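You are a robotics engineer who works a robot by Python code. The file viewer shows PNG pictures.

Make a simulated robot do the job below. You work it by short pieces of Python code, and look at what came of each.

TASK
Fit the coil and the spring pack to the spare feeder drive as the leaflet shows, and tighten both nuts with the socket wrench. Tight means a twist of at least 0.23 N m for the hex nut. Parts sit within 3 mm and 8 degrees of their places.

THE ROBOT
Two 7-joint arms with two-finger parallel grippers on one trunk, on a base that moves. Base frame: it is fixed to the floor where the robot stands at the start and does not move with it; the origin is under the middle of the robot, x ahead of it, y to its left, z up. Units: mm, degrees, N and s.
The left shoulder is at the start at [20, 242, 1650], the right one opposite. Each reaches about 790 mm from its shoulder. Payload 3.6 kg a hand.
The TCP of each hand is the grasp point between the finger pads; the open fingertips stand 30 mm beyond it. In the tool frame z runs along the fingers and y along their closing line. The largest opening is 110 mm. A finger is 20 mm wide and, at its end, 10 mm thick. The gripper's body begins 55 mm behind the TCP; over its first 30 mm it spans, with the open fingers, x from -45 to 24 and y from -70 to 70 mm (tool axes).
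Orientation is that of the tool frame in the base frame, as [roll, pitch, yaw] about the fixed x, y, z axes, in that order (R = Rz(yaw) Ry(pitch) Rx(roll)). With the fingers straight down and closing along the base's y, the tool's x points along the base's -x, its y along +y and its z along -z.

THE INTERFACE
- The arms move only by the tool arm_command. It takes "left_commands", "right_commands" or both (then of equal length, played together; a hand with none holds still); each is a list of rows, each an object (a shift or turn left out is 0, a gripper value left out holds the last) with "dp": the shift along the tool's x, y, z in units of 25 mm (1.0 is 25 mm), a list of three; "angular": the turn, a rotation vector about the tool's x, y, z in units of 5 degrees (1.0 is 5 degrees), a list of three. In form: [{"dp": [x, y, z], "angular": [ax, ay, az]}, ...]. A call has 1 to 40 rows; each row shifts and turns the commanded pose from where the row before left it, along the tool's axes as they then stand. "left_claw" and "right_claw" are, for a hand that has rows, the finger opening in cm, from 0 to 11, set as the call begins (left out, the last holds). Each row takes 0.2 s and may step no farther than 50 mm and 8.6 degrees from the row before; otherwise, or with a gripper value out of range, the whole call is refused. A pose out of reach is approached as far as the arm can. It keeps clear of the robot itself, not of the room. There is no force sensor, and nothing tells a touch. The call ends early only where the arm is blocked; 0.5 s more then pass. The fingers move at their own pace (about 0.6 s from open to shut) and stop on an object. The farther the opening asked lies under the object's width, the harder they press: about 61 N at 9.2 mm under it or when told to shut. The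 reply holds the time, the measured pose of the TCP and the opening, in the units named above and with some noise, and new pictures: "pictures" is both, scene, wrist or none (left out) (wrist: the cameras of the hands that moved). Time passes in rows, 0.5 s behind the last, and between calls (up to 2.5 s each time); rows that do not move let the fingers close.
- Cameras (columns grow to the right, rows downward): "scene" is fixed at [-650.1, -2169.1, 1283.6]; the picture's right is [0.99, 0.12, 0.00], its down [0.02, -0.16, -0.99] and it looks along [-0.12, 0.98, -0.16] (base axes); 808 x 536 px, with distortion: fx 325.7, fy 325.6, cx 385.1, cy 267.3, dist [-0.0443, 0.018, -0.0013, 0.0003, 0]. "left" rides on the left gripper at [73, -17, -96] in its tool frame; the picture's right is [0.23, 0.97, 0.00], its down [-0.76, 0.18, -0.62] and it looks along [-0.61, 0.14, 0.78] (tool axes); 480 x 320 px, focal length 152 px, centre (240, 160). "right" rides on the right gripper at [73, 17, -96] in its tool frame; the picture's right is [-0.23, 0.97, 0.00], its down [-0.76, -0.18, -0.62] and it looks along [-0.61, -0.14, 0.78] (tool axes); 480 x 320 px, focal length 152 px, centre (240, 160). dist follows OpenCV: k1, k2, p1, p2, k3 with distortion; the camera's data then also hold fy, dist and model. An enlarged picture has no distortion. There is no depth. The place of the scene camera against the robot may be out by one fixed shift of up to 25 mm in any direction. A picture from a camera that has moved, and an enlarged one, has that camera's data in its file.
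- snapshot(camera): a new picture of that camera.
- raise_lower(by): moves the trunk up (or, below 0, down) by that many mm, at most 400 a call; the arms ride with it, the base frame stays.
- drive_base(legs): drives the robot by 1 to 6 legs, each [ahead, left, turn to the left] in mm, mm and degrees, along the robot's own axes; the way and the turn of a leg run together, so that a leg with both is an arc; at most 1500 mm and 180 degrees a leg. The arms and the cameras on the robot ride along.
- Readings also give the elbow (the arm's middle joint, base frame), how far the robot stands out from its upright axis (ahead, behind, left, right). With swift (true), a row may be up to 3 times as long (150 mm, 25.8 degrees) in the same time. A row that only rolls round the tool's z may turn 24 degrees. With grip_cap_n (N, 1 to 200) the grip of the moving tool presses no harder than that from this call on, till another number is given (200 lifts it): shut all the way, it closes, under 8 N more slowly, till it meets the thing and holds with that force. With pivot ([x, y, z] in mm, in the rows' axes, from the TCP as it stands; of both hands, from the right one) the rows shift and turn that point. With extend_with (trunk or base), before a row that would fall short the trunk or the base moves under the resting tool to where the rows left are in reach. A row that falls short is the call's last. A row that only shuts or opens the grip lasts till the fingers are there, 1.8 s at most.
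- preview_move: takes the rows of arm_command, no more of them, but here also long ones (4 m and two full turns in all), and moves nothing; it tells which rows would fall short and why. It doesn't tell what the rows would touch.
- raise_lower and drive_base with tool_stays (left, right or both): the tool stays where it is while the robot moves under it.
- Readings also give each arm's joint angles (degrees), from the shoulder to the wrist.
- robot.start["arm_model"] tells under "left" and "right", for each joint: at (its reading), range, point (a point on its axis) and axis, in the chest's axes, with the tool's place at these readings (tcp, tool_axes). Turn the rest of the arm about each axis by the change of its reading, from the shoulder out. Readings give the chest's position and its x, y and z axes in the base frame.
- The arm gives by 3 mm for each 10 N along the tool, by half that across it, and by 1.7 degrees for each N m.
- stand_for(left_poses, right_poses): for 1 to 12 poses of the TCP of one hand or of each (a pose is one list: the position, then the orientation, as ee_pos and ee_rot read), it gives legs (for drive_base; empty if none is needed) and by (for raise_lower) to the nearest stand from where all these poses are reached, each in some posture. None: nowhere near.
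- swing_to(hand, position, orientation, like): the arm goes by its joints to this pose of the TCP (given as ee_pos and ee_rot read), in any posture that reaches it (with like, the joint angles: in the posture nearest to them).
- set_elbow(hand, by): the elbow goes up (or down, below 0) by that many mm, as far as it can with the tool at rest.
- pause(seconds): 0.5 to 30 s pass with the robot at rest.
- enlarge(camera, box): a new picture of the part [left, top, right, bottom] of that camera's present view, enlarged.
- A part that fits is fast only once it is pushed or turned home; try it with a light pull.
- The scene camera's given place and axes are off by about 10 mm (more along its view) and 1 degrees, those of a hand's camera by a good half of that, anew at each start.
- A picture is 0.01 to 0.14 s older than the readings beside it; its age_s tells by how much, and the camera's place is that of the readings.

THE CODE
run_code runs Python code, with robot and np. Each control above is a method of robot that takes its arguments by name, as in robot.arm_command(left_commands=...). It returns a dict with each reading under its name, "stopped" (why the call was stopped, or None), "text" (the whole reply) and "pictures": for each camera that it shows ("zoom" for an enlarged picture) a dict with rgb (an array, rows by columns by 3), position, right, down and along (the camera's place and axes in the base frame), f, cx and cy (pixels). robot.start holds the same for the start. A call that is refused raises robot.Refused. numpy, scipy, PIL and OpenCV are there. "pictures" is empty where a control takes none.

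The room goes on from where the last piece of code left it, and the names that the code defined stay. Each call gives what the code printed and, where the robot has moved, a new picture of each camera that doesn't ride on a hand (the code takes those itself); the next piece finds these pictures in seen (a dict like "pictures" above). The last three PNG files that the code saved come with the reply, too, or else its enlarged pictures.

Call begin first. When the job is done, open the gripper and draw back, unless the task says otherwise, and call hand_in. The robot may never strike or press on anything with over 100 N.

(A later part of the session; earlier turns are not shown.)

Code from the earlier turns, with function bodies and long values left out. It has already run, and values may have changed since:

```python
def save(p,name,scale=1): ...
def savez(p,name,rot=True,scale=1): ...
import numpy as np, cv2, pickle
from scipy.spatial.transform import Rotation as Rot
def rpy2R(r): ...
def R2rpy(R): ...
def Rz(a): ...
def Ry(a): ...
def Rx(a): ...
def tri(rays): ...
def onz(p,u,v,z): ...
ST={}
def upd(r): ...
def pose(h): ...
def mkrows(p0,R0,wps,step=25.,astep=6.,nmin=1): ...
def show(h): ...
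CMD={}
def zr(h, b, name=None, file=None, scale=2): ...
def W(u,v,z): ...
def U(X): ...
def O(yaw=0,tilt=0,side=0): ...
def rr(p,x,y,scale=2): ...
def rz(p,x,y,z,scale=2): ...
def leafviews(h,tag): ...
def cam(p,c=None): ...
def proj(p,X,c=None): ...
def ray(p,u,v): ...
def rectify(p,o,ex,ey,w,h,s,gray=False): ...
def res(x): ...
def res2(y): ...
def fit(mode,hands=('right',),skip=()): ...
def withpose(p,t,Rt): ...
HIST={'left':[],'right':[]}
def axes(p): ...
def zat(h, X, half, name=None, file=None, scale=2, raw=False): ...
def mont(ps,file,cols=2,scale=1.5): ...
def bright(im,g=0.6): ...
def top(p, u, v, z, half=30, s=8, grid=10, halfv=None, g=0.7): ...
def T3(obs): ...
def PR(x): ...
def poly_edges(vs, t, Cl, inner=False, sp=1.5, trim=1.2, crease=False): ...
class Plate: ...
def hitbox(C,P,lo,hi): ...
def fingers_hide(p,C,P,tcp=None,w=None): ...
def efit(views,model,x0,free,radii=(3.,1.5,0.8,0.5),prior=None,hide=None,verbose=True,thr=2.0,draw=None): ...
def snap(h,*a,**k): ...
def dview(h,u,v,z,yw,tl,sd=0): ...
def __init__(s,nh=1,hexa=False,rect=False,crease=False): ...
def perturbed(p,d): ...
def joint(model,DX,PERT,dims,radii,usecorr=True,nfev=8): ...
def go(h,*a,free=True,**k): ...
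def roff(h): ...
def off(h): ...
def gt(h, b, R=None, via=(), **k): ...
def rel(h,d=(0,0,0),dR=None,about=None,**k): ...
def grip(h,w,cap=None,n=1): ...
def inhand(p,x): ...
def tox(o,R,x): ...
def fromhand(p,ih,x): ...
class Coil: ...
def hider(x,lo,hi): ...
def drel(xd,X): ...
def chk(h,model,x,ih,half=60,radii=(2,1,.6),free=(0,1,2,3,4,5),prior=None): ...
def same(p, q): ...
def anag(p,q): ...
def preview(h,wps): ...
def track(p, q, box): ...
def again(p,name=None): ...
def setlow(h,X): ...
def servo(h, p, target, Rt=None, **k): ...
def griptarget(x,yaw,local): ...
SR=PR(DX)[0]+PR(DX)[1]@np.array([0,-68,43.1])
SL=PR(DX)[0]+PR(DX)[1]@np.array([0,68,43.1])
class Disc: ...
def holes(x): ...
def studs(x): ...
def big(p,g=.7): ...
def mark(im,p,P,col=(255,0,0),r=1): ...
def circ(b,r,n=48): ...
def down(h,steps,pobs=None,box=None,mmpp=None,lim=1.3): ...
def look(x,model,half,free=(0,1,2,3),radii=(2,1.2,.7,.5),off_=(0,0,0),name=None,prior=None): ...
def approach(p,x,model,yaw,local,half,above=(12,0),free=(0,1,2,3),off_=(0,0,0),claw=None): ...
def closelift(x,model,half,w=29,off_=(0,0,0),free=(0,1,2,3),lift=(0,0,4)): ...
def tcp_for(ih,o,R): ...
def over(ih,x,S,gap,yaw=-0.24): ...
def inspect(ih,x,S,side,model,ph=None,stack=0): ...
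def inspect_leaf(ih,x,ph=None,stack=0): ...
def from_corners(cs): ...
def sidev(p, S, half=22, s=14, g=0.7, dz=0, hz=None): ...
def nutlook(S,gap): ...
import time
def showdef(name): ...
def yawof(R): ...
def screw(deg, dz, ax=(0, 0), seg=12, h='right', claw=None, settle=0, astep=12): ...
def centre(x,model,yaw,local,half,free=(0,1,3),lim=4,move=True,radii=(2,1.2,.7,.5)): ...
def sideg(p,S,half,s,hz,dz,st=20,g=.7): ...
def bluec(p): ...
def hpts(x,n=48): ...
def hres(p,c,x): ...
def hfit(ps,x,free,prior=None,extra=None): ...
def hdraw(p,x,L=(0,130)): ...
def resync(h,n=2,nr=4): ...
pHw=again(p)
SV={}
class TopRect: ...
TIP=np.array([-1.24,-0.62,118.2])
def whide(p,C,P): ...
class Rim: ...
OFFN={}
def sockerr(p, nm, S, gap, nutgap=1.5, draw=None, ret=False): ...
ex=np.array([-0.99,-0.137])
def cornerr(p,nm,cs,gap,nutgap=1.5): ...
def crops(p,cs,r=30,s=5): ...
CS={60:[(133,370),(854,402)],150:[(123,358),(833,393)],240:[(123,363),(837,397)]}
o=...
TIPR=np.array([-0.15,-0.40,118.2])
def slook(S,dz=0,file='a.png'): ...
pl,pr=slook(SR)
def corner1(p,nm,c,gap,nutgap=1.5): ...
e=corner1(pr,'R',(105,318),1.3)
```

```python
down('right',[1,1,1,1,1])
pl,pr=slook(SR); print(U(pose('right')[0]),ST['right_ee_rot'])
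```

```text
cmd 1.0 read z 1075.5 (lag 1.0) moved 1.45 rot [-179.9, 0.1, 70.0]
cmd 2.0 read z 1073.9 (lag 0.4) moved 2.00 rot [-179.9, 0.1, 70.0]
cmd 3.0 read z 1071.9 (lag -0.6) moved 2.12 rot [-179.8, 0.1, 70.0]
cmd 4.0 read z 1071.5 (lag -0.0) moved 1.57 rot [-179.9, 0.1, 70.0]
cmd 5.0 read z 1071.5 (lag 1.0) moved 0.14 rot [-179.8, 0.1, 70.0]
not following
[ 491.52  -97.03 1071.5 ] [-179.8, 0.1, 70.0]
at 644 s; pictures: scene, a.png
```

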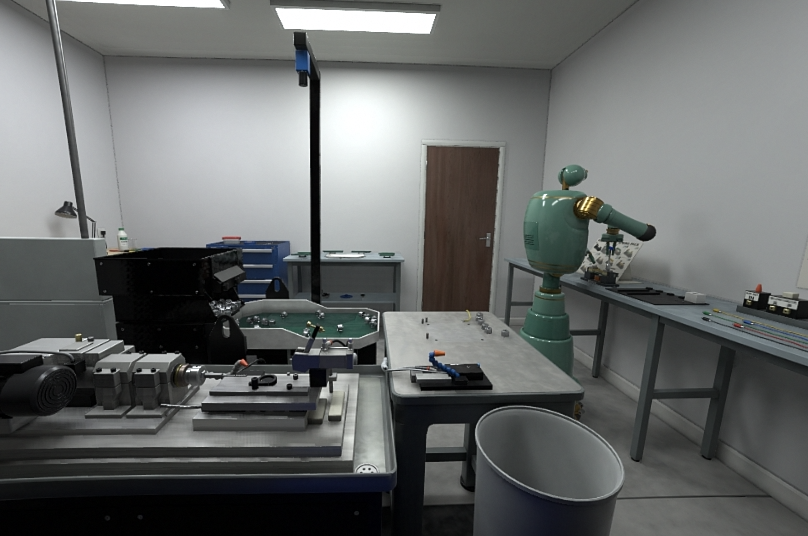

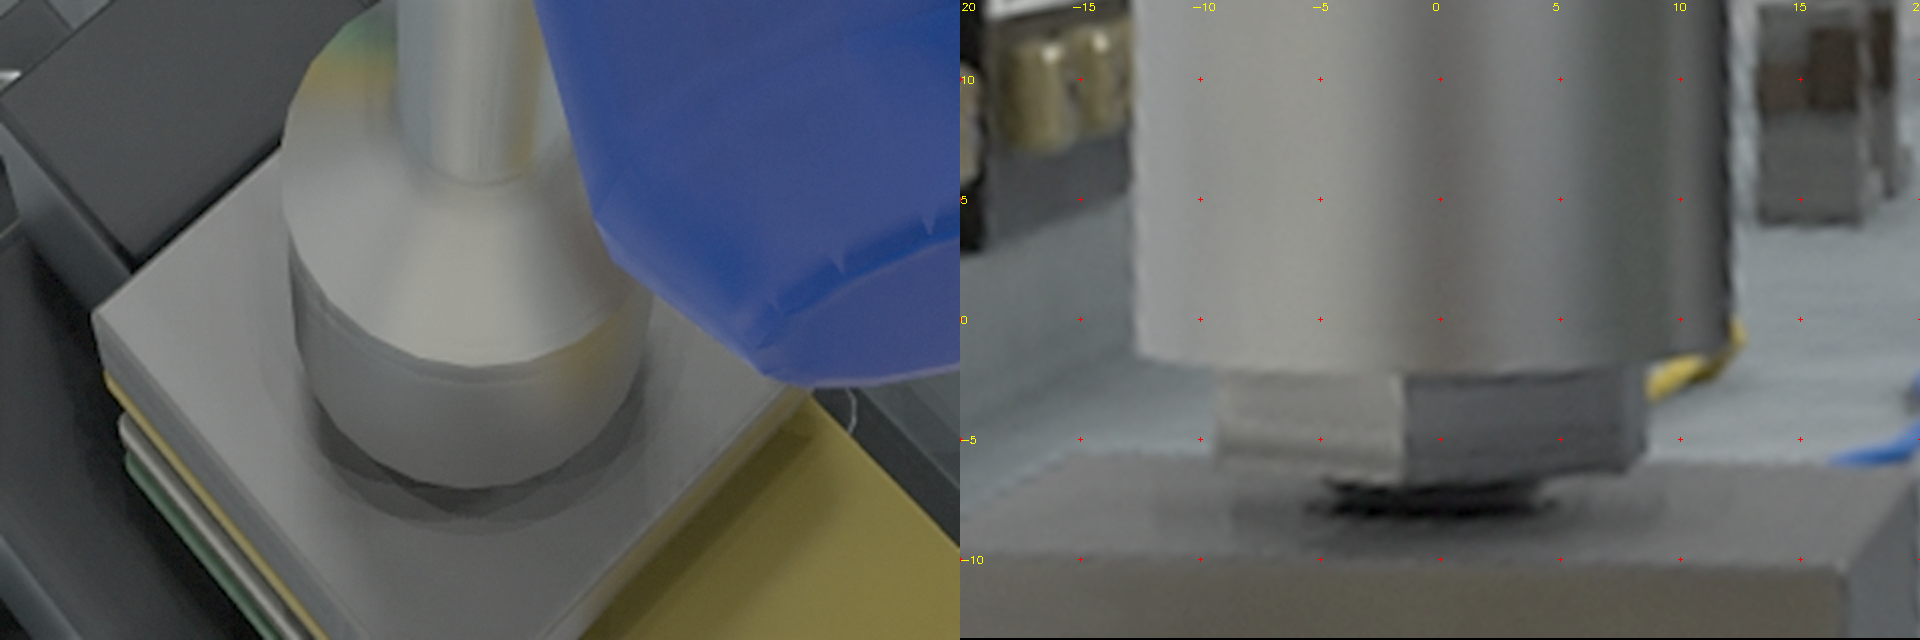

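```python
rel('right',(0,0,-3.5),step=1.5,settle=1,quiet=True,free=False)
wL0=zat('left',SR+[0,0,2],30); wr0=zat('right',SR+[0,0,10],60); ims=[sidev(wL0,SR,15,16,hz=12,dz=-2)]
print(np.degrees(Rot.from_matrix(pose('right')[1]@CMD['right'][1].T).as_rotvec()).round(2))
for k in range(3):
    screw(-90,-0.375,ax=TIP[:2],seg=6,astep=6)
    ims.append(sidev(again(wL0),SR,15,16,hz=12,dz=-2))
    e=np.degrees(Rot.from_matrix(pose('right')[1]@CMD['right'][1].T).as_rotvec())[2]
    if e>0.8: break
wr1=again(wr0)
mont(ims,'a.png',4,1); mont([anag(wr0,wr1)],'b.png',1,1)
```

```text
[-0.06  0.13 -0.  ]
yaw 149.8 rot err [-0.13 -0.06 -0.2 ] pos [ 489.7  -97.9 1066.3] poserr [-0.8  0.2 -0.4] w 17.2 q7 -20.0 t 648.6
yaw 60.1 rot err [ 0.21 -0.29  0.1 ] pos [ 488.6  -96.7 1066.2] poserr [ 0.1  1.  -0.1] w 17.2 q7 64.9 t 651.9
yaw -30.2 rot err [ 0.06 -0.13 -0.2 ] pos [ 489.5  -95.8 1065.8] poserr [ 0.6  0.  -0.1] w 17.2 q7 149.6 t 655.3
at 655 s; pictures: scene, a.png, b.png
```

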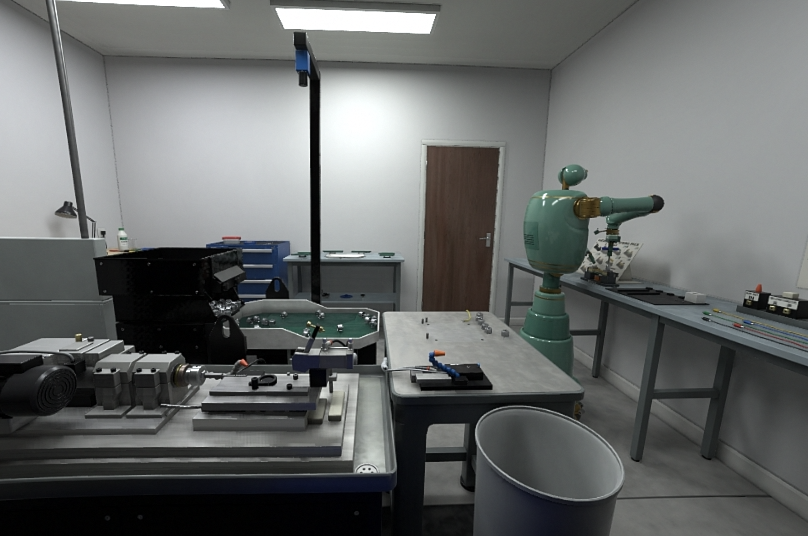

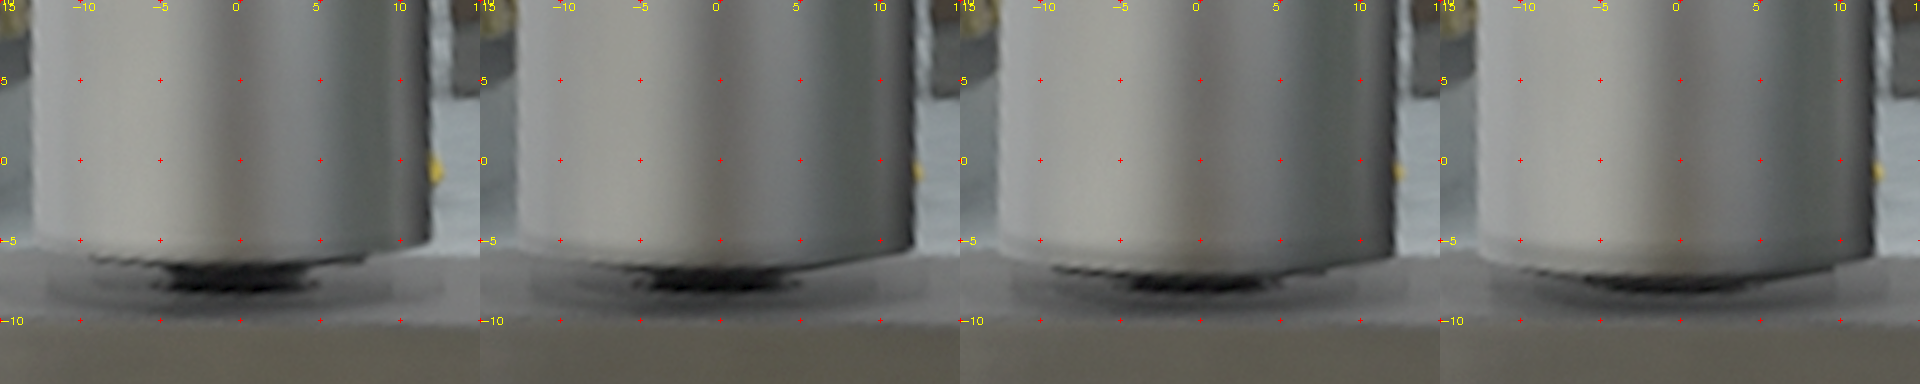

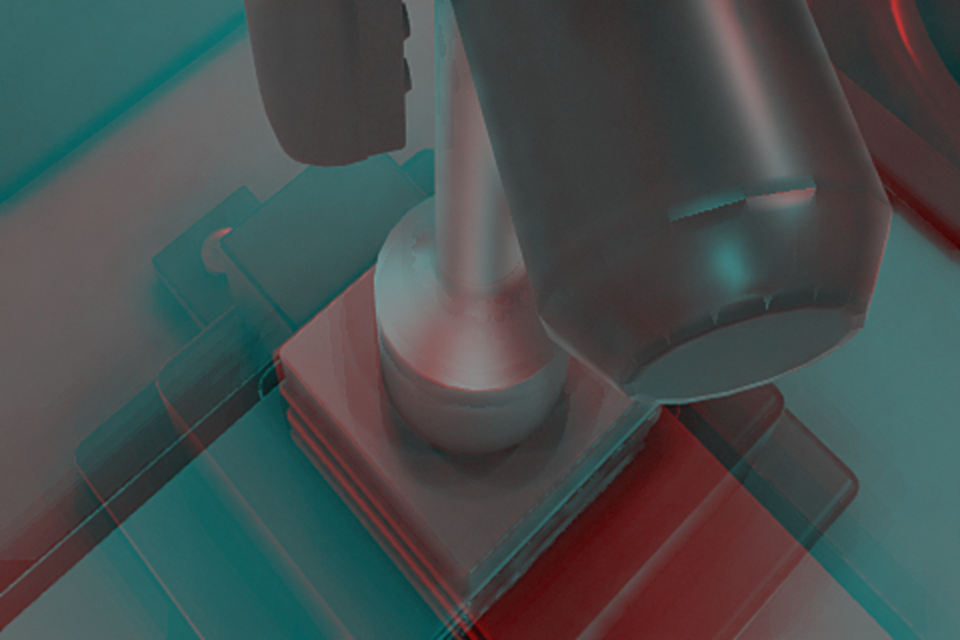

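```python
screw(2,0,ax=TIP[:2])
rel('right',(0,0,9.8),step=2.5,settle=1,quiet=True,free=False)
screw(240,0,ax=TIP[:2],seg=16,astep=8,settle=1)
pl,pr=slook(SR)
```

```text
yaw -28.2 rot err [ 0.28  0.22 -0.2 ] pos [ 489.7  -96.2 1066. ] poserr [ 0.8 -0.4  0.1] w 17.2 q7 147.4 t 656.0
yaw -148.1 rot err [-0.21  0.08 -0.1 ] pos [ 490.2  -96.9 1077.2] poserr [-0.9 -0.1  1.5] w 17.2 q7 -74.8 t 663.5
at 663 s; pictures: scene, a.png
```

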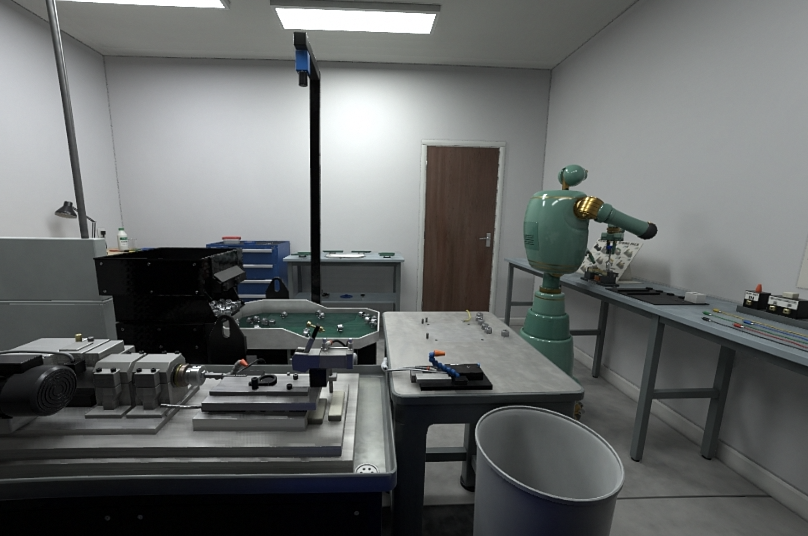

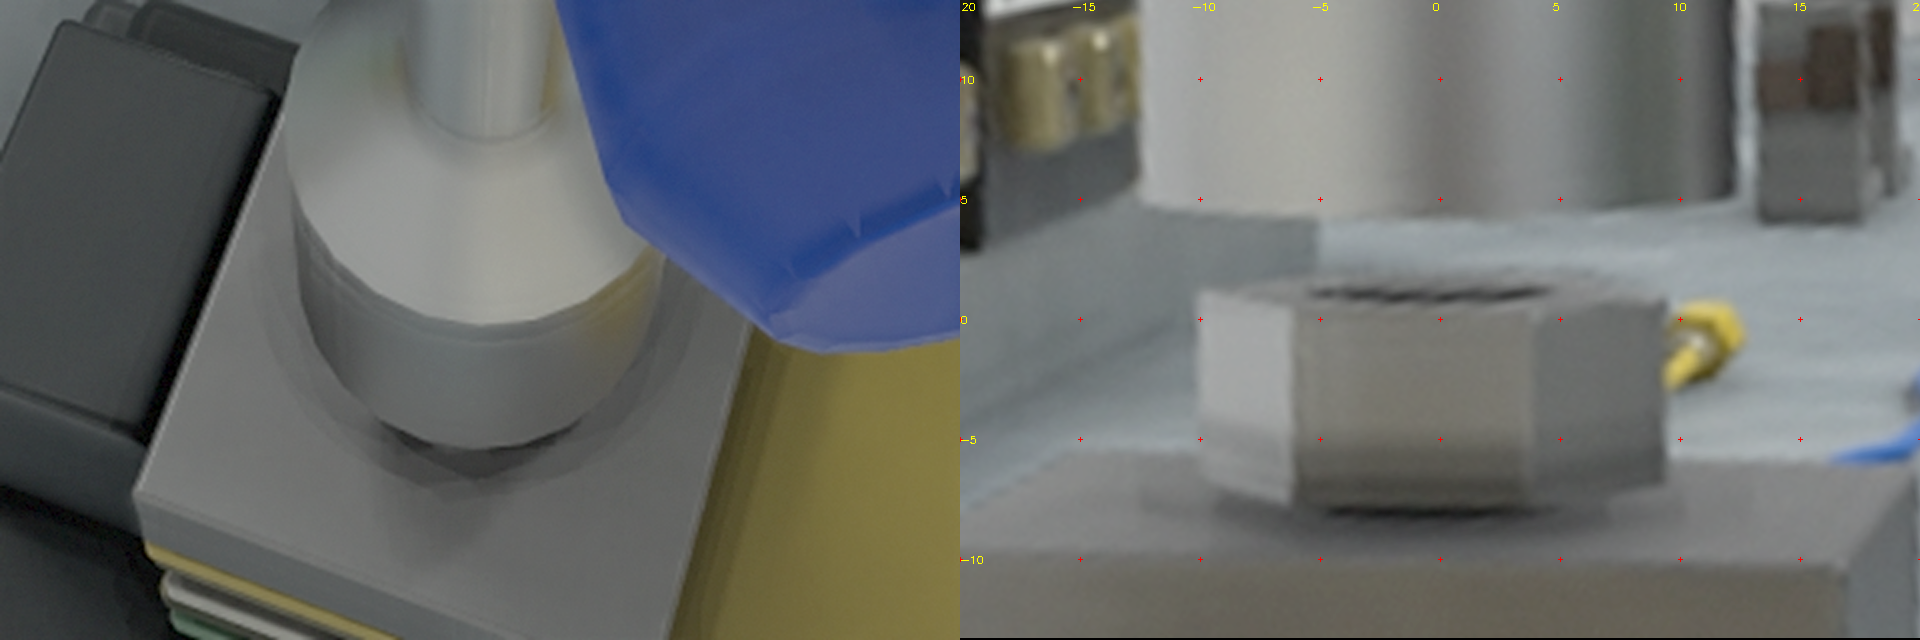

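```python
e=corner1(pr,'R',(135,492),3.9,nutgap=0.4); print(e@ex)
ey=np.array([0.137,-0.99]); e2=ex*0.23+ey*(e@ey); print(e2)
if np.abs(e2).max()<1:
    rel('right',(-e2[0],-e2[1],-2.9),step=2,settle=1,quiet=True,free=False)
    pl,pr=slook(SR)
```

```text
corner [ 508.68 -115.7   945.45] tip-nut [ 0.42 -0.36]
-0.3635721286347056
[-0.17 -0.44]
at 664 s; pictures: scene, a.png
```

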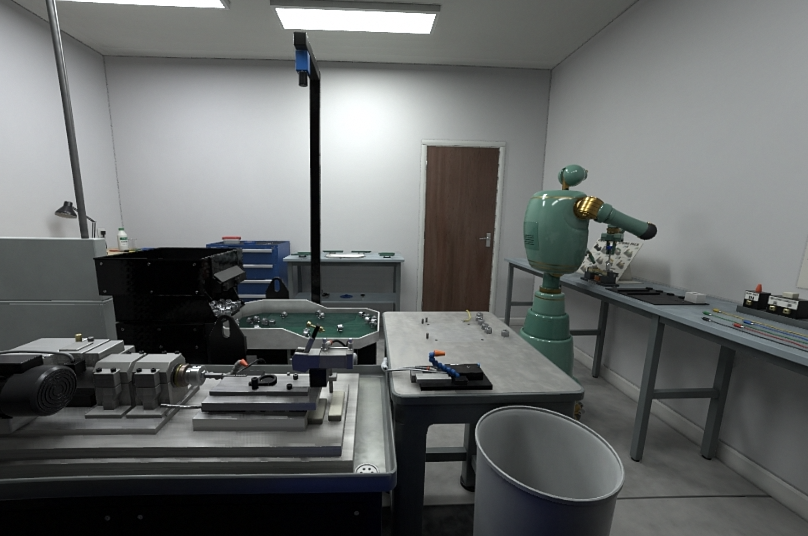

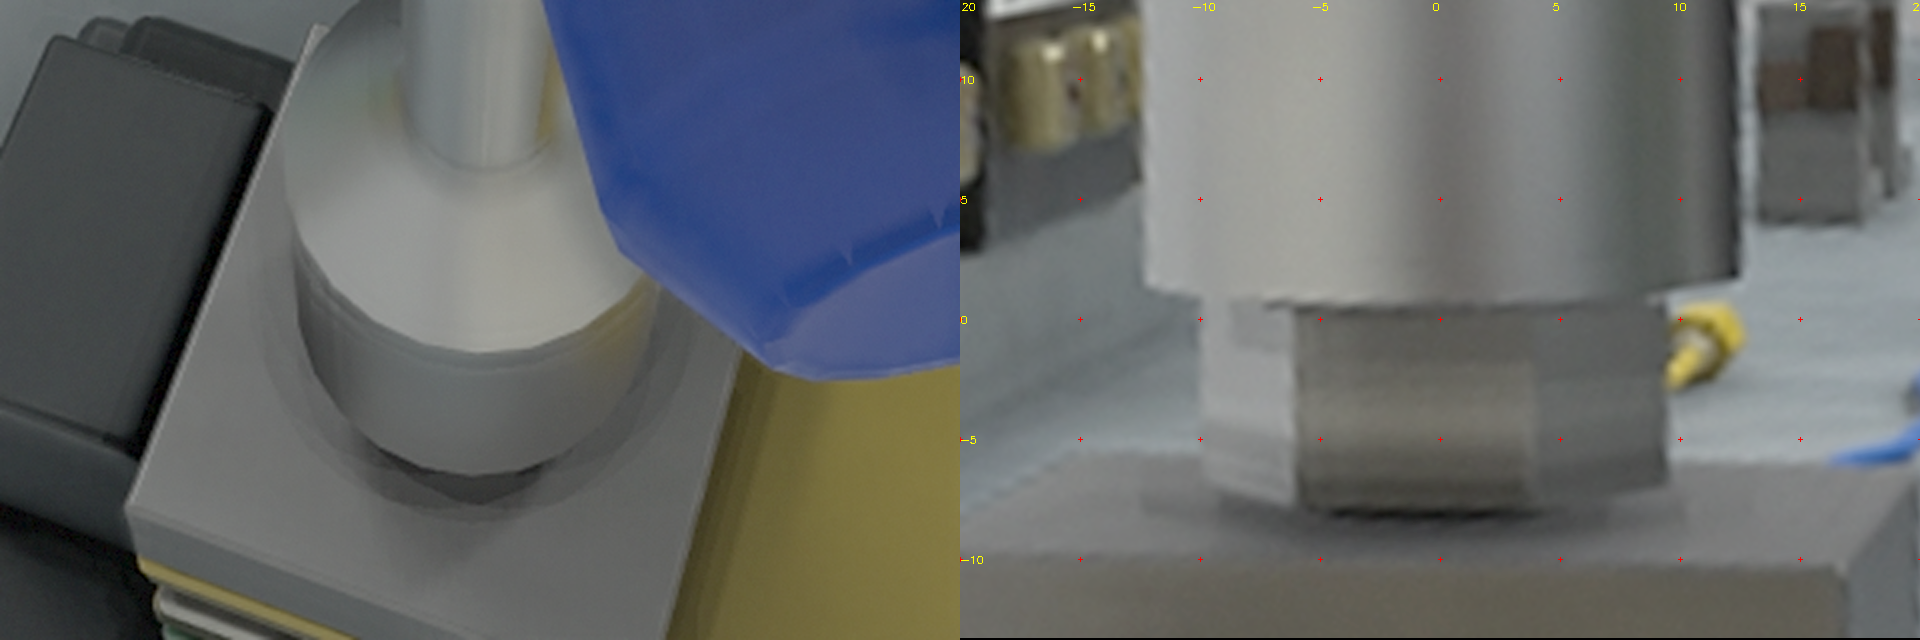

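```python
e=corner1(pr,'R',(127,508),0.6,nutgap=0.4); e2=ex*0.35+ey*(e@ey); print(e2)
rel('right',(-e2[0],-e2[1],-0.2),step=2,settle=1,quiet=True,free=False)
down('right',[1,1,1])
pl,pr=slook(SR)
```

```text
corner [ 509.   -115.76  945.78] tip-nut [ 0.17 -0.05]
[-0.34 -0.12]
cmd 1.0 read z 1073.2 (lag 1.6) moved 1.06 rot [180.0, 0.2, 41.7]
cmd 2.0 read z 1074.1 (lag 3.5) moved 1.85 rot [179.8, 0.4, 41.7]
cmd 3.0 read z 1069.9 (lag 0.3) moved 4.41 rot [179.8, 0.4, 41.7]
at 666 s; pictures: scene, a.png
```

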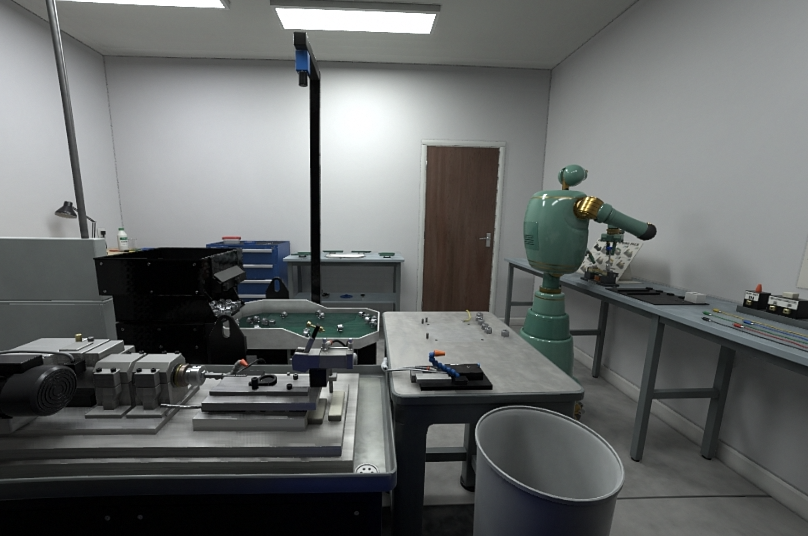

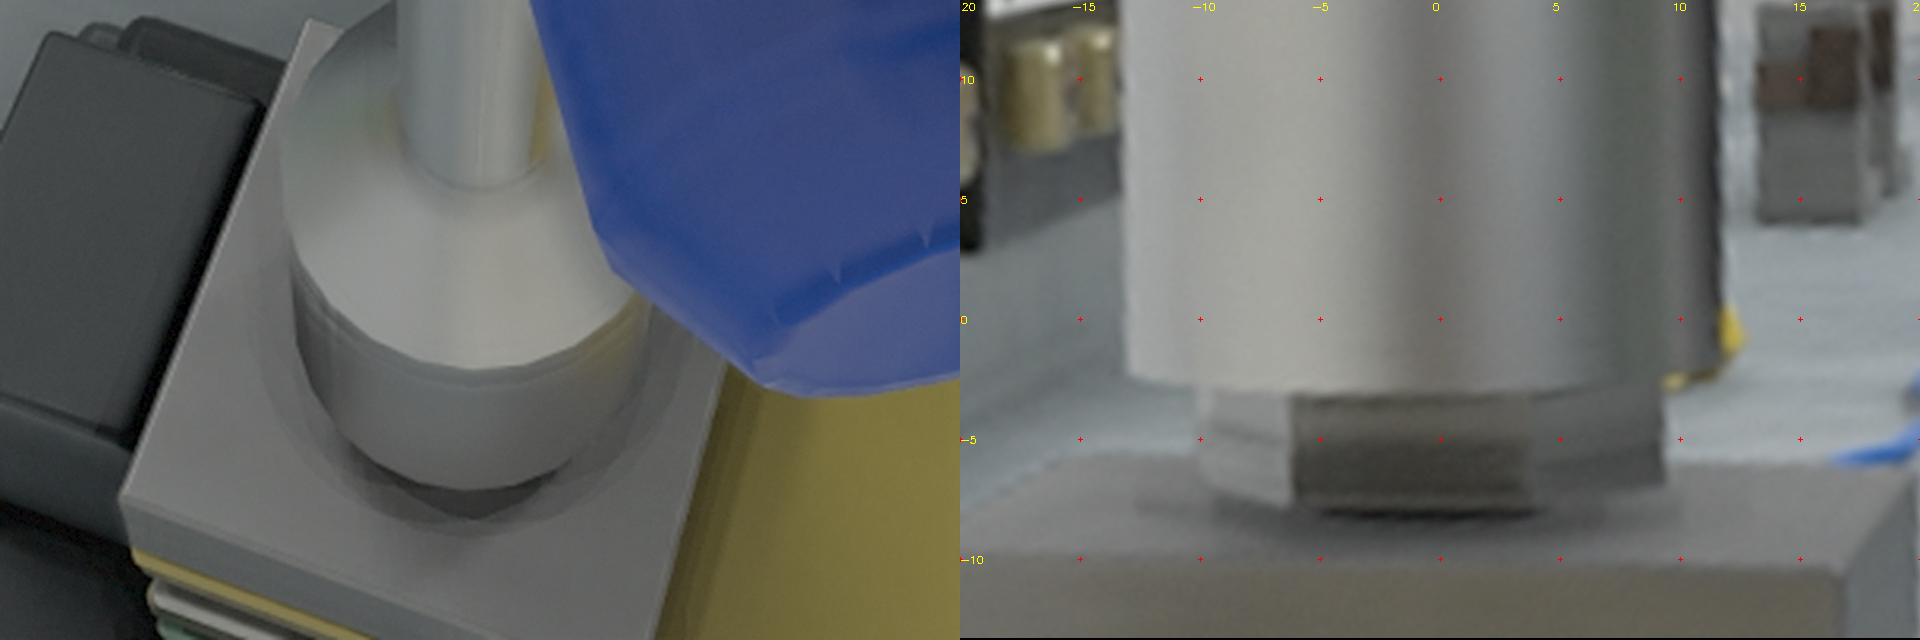

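```python
open('h24.py','a').write('''
def lag(h='right'): return np.degrees(Rot.from_matrix(pose(h)[1]@CMD[h][1].T).as_rotvec())[2]
def tstep(deg,dz=None):
    p,R=CMD['right']; c=p+R@np.array([TIP[0],TIP[1],0.]); dR=Rz(-deg); dz=-deg/240. if dz is None else dz
    go('right',c+dR@(p-c)+np.array([0,0,dz]),dR@R,quiet=True,free=False,astep=3)
    return lag()
def runin(nmax,step=2,thr=0.45,ymin=-48,log=None):
    log=[] if log is None else log
    for k in range(nmax):
        y=yawof(CMD['right'][1]); y=y+360 if y<-60 else y
        if y-step<ymin: print('end of stroke'); break
        l=tstep(step); log.append((round(y-step,1),round(l,2)))
        if l>thr: break
    print(' '.join('%.0f:%.1f'%a for a in log),'w',ST['right_grip_width'],'t',ST['time_s']); return log
''')
exec(open('h24.py').read())
rel('right',(0,0,-3.2),step=1.5,settle=1,quiet=True,free=False)
wL0=zat('left',SR+[0,0,2],30); wr0=zat('right',SR+[0,0,10],60); print(lag())
t0=time.time(); LR=runin(45); print(time.time()-t0)
wL1=again(wL0); wr1=again(wr0)
mont([sidev(p,SR,20,24,hz=13.3) for p in (wL0,wL1)],'a.png',2,1); mont([anag(wr0,wr1)],'b.png',1,1)
```

```text
-0.1999997969216363
210:0.1 208:-0.0 206:0.1 204:0.2 202:0.1 200:0.1 198:0.1 196:-0.0 194:-0.0 192:-0.0 190:0.0 188:0.1 186:-0.0 184:0.1 182:0.1 180:0.1 178:0.2 176:0.1 174:-0.0 172:-0.0 170:0.1 168:0.0 166:-0.0 164:-0.0 162:-0.0 160:-0.0 158:0.0 156:-0.1 154:-0.0 152:-0.1 150:-0.2 148:-0.2 146:-0.1 144:0.2 142:0.1 140:0.1 138:0.2 136:0.1 134:-0.1 132:0.0 130:-0.1 128:0.3 126:0.1 124:0.1 122:0.0 w 17.2 t 688.4
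39.955124855041504
at 688 s; pictures: scene, a.png, b.png
```

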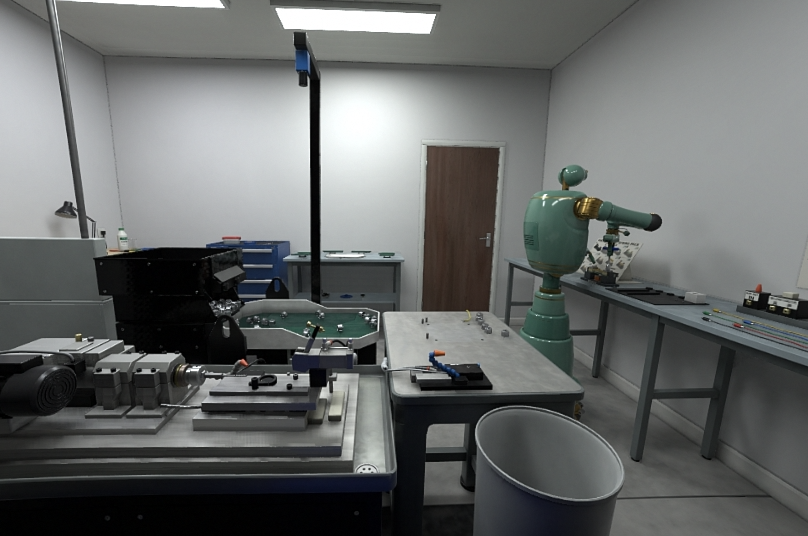

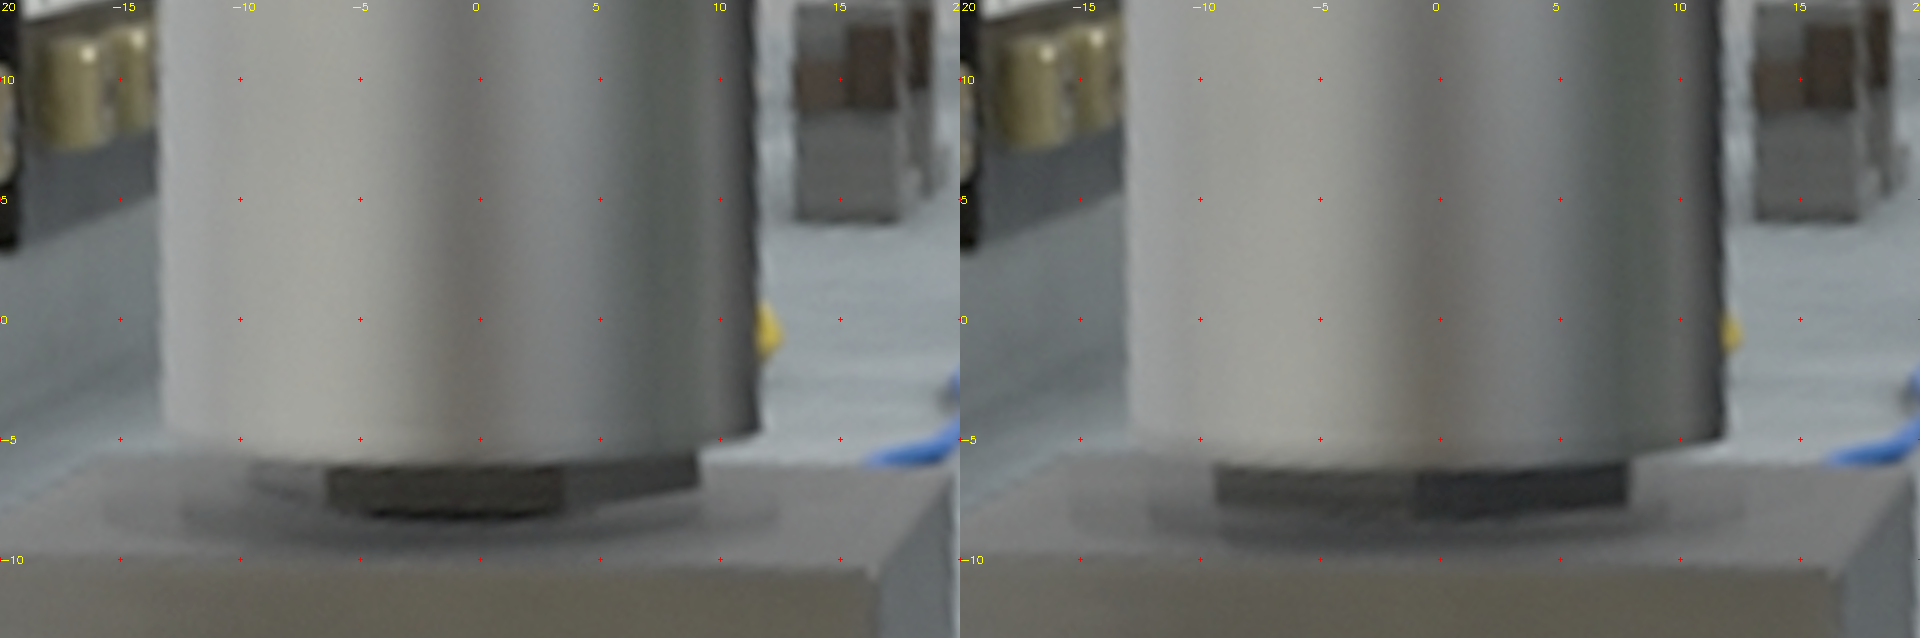

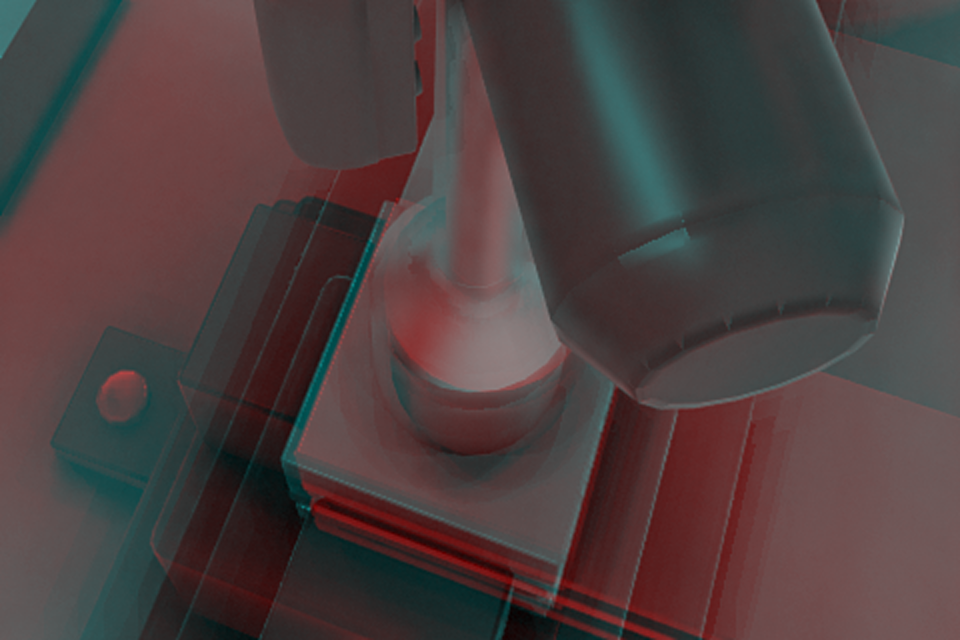

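```python
LR=runin(45)
wL2=again(wL0); wr2=again(wr0)
mont([sidev(p,SR,20,24,hz=13.3) for p in (wL1,wL2)],'a.png',2,1); mont([anag(wr0,wr2)],'b.png',1,1)
```

```text
120:-0.1 118:0.2 116:0.3 114:0.2 112:0.1 110:-0.0 108:0.1 106:0.2 104:0.1 102:0.1 100:0.1 98:-0.0 96:-0.0 94:0.0 92:-0.1 90:-0.1 88:-0.0 86:0.1 84:0.1 82:0.1 80:0.3 78:0.1 76:0.0 74:-0.0 72:0.2 70:0.1 68:0.1 66:-0.0 64:0.0 62:-0.0 60:-0.1 58:-0.2 56:-0.3 54:-0.3 52:0.1 50:-0.0 48:0.2 46:0.1 44:0.2 42:0.1 40:0.1 38:0.1 36:0.1 34:-0.1 32:-0.2 w 17.2 t 711.1
at 711 s; pictures: scene, a.png, b.png
```

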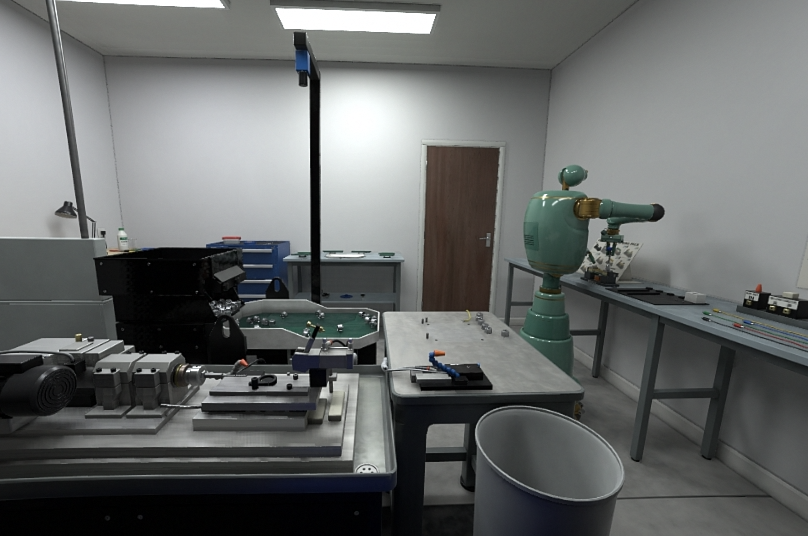

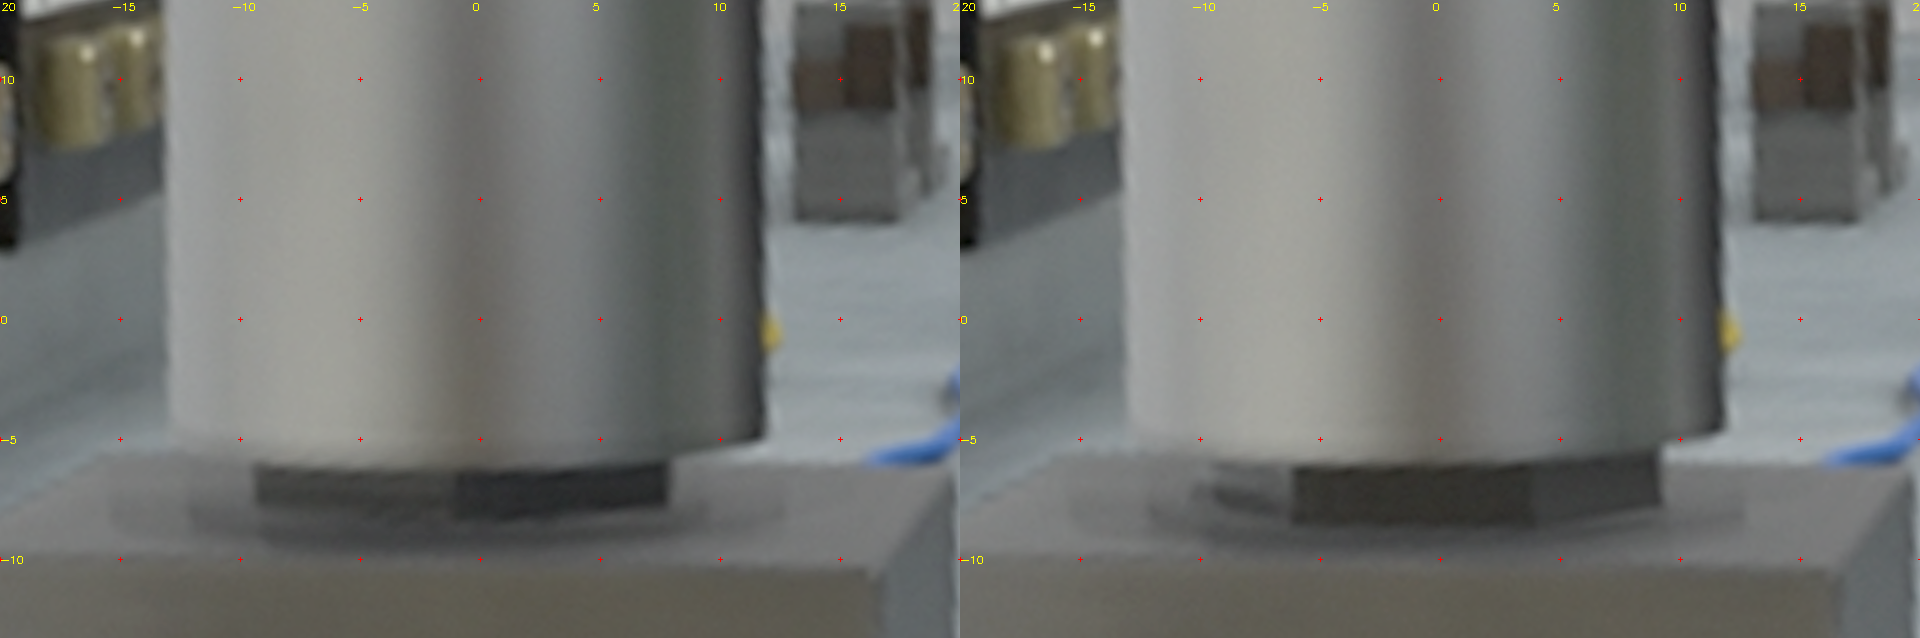

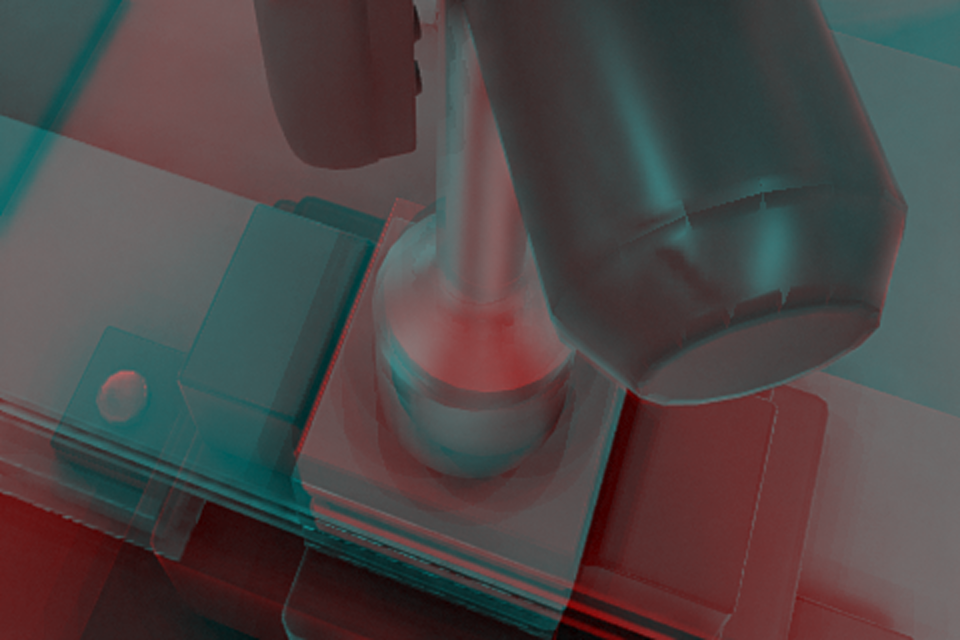

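```python
t,Rt=pose('right'); print(U(t),U(CMD['right'][0]+off('right')),ST['right_ee_rot'],np.degrees(Rot.from_matrix(Rt@CMD['right'][1].T).as_rotvec()))
pr=zat('right',SR+[0,0,-4],34); tp=U(pr['tcp'][0]+pr['tcp'][1]@TIP); d=[]
r=efit([pr],Rim(yawof(Rt)),[tp[0],tp[1],tp[2],0,0,0,12.45],(0,1),radii=(2,1.2,.7,.4),draw=d,thr=1.0); print(pr['tcp'][1].T@(W(*r[:3])-pr['tcp'][0]))
q=again(pHw)
pl=zat('left',SR+[0,0,40],90)
mont([big(wr0,.6),big(wr2,.6),d[0],sideg(pl,SR,75,6.4,50,35,st=10)],'a.png',2,1)
```

```text
[ 492.21  -96.54 1066.9 ] [ 488.85  -96.52 1065.67] [180.0, 0.0, -138.2] [ 0.   0.  -0.2]
[489.71 -95.84 948.25   0.     0.     0.  ] n [17] med 0.10
[ -0.01   0.73 118.2 ]
at 711 s; pictures: a.png
```

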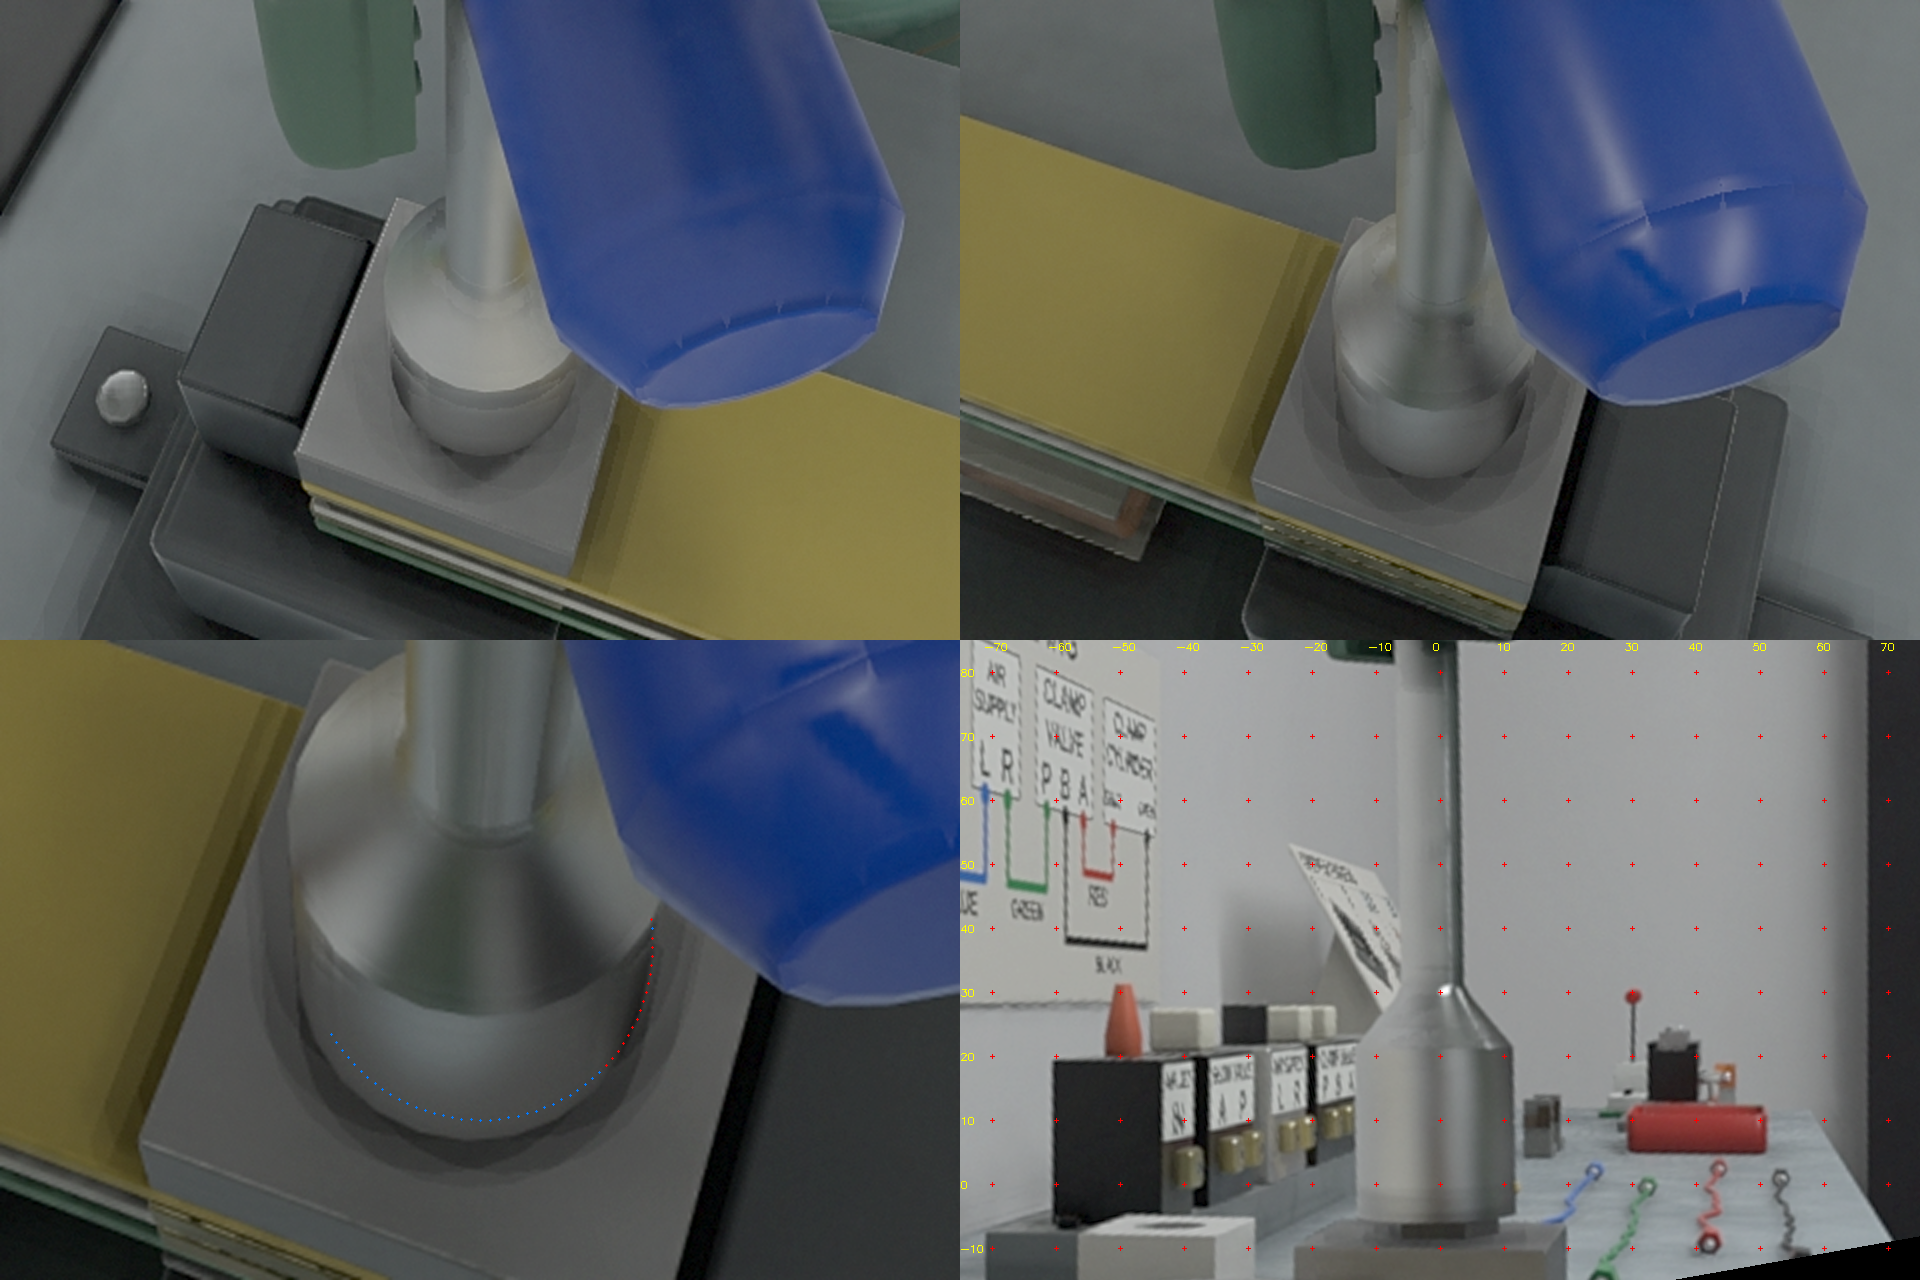

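```python
print(CMD['right'][0]+off('right')-pose('right')[0])
HIST['right']=[pose('right')[0]-CMD['right'][0]-W(0.7,0,0)]*3
rel('right',(-1.7,-0.2,-1.0),step=2,settle=1,quiet=True,free=False); print(U(pose('right')[0]))
open('h24.py','a').write('''
def tstep(deg):
    p,R=CMD['right']; go('right',p,Rz(-deg)@R,quiet=True,free=False,astep=3); return lag()
''')
exec(open('h24.py').read())
pl0=zat('left',SR+[0,0,40],90); wL3=again(wL0); wr3=again(wr0)
LR=runin(20)
print(U(pose('right')[0]))
wL4=again(wL0); wr4=again(wr0); pl=zat('left',SR+[0,0,40],90)
mont([sidev(p,SR,20,24,hz=13.3) for p in (wL3,wL4)]+[sideg(p,SR,75,6.4,50,35,st=10) for p in (pl0,pl)],'a.png',2,1)
```

```text
[-3.32 -0.56 -1.23]
[ 490.79  -97.1  1067.2 ]
30:-0.2 28:0.3 26:-0.0 24:-0.1 22:-0.1 20:-0.2 18:-0.2 16:-0.0 14:0.0 12:-0.0 10:0.1 8:-0.0 6:0.1 4:-0.1 2:0.1 0:0.0 -2:-0.1 -4:-0.1 -6:-0.0 -8:-0.0 w 17.2 t 722.0
[ 491.37  -95.58 1066.8 ]
at 722 s; pictures: scene, a.png
```

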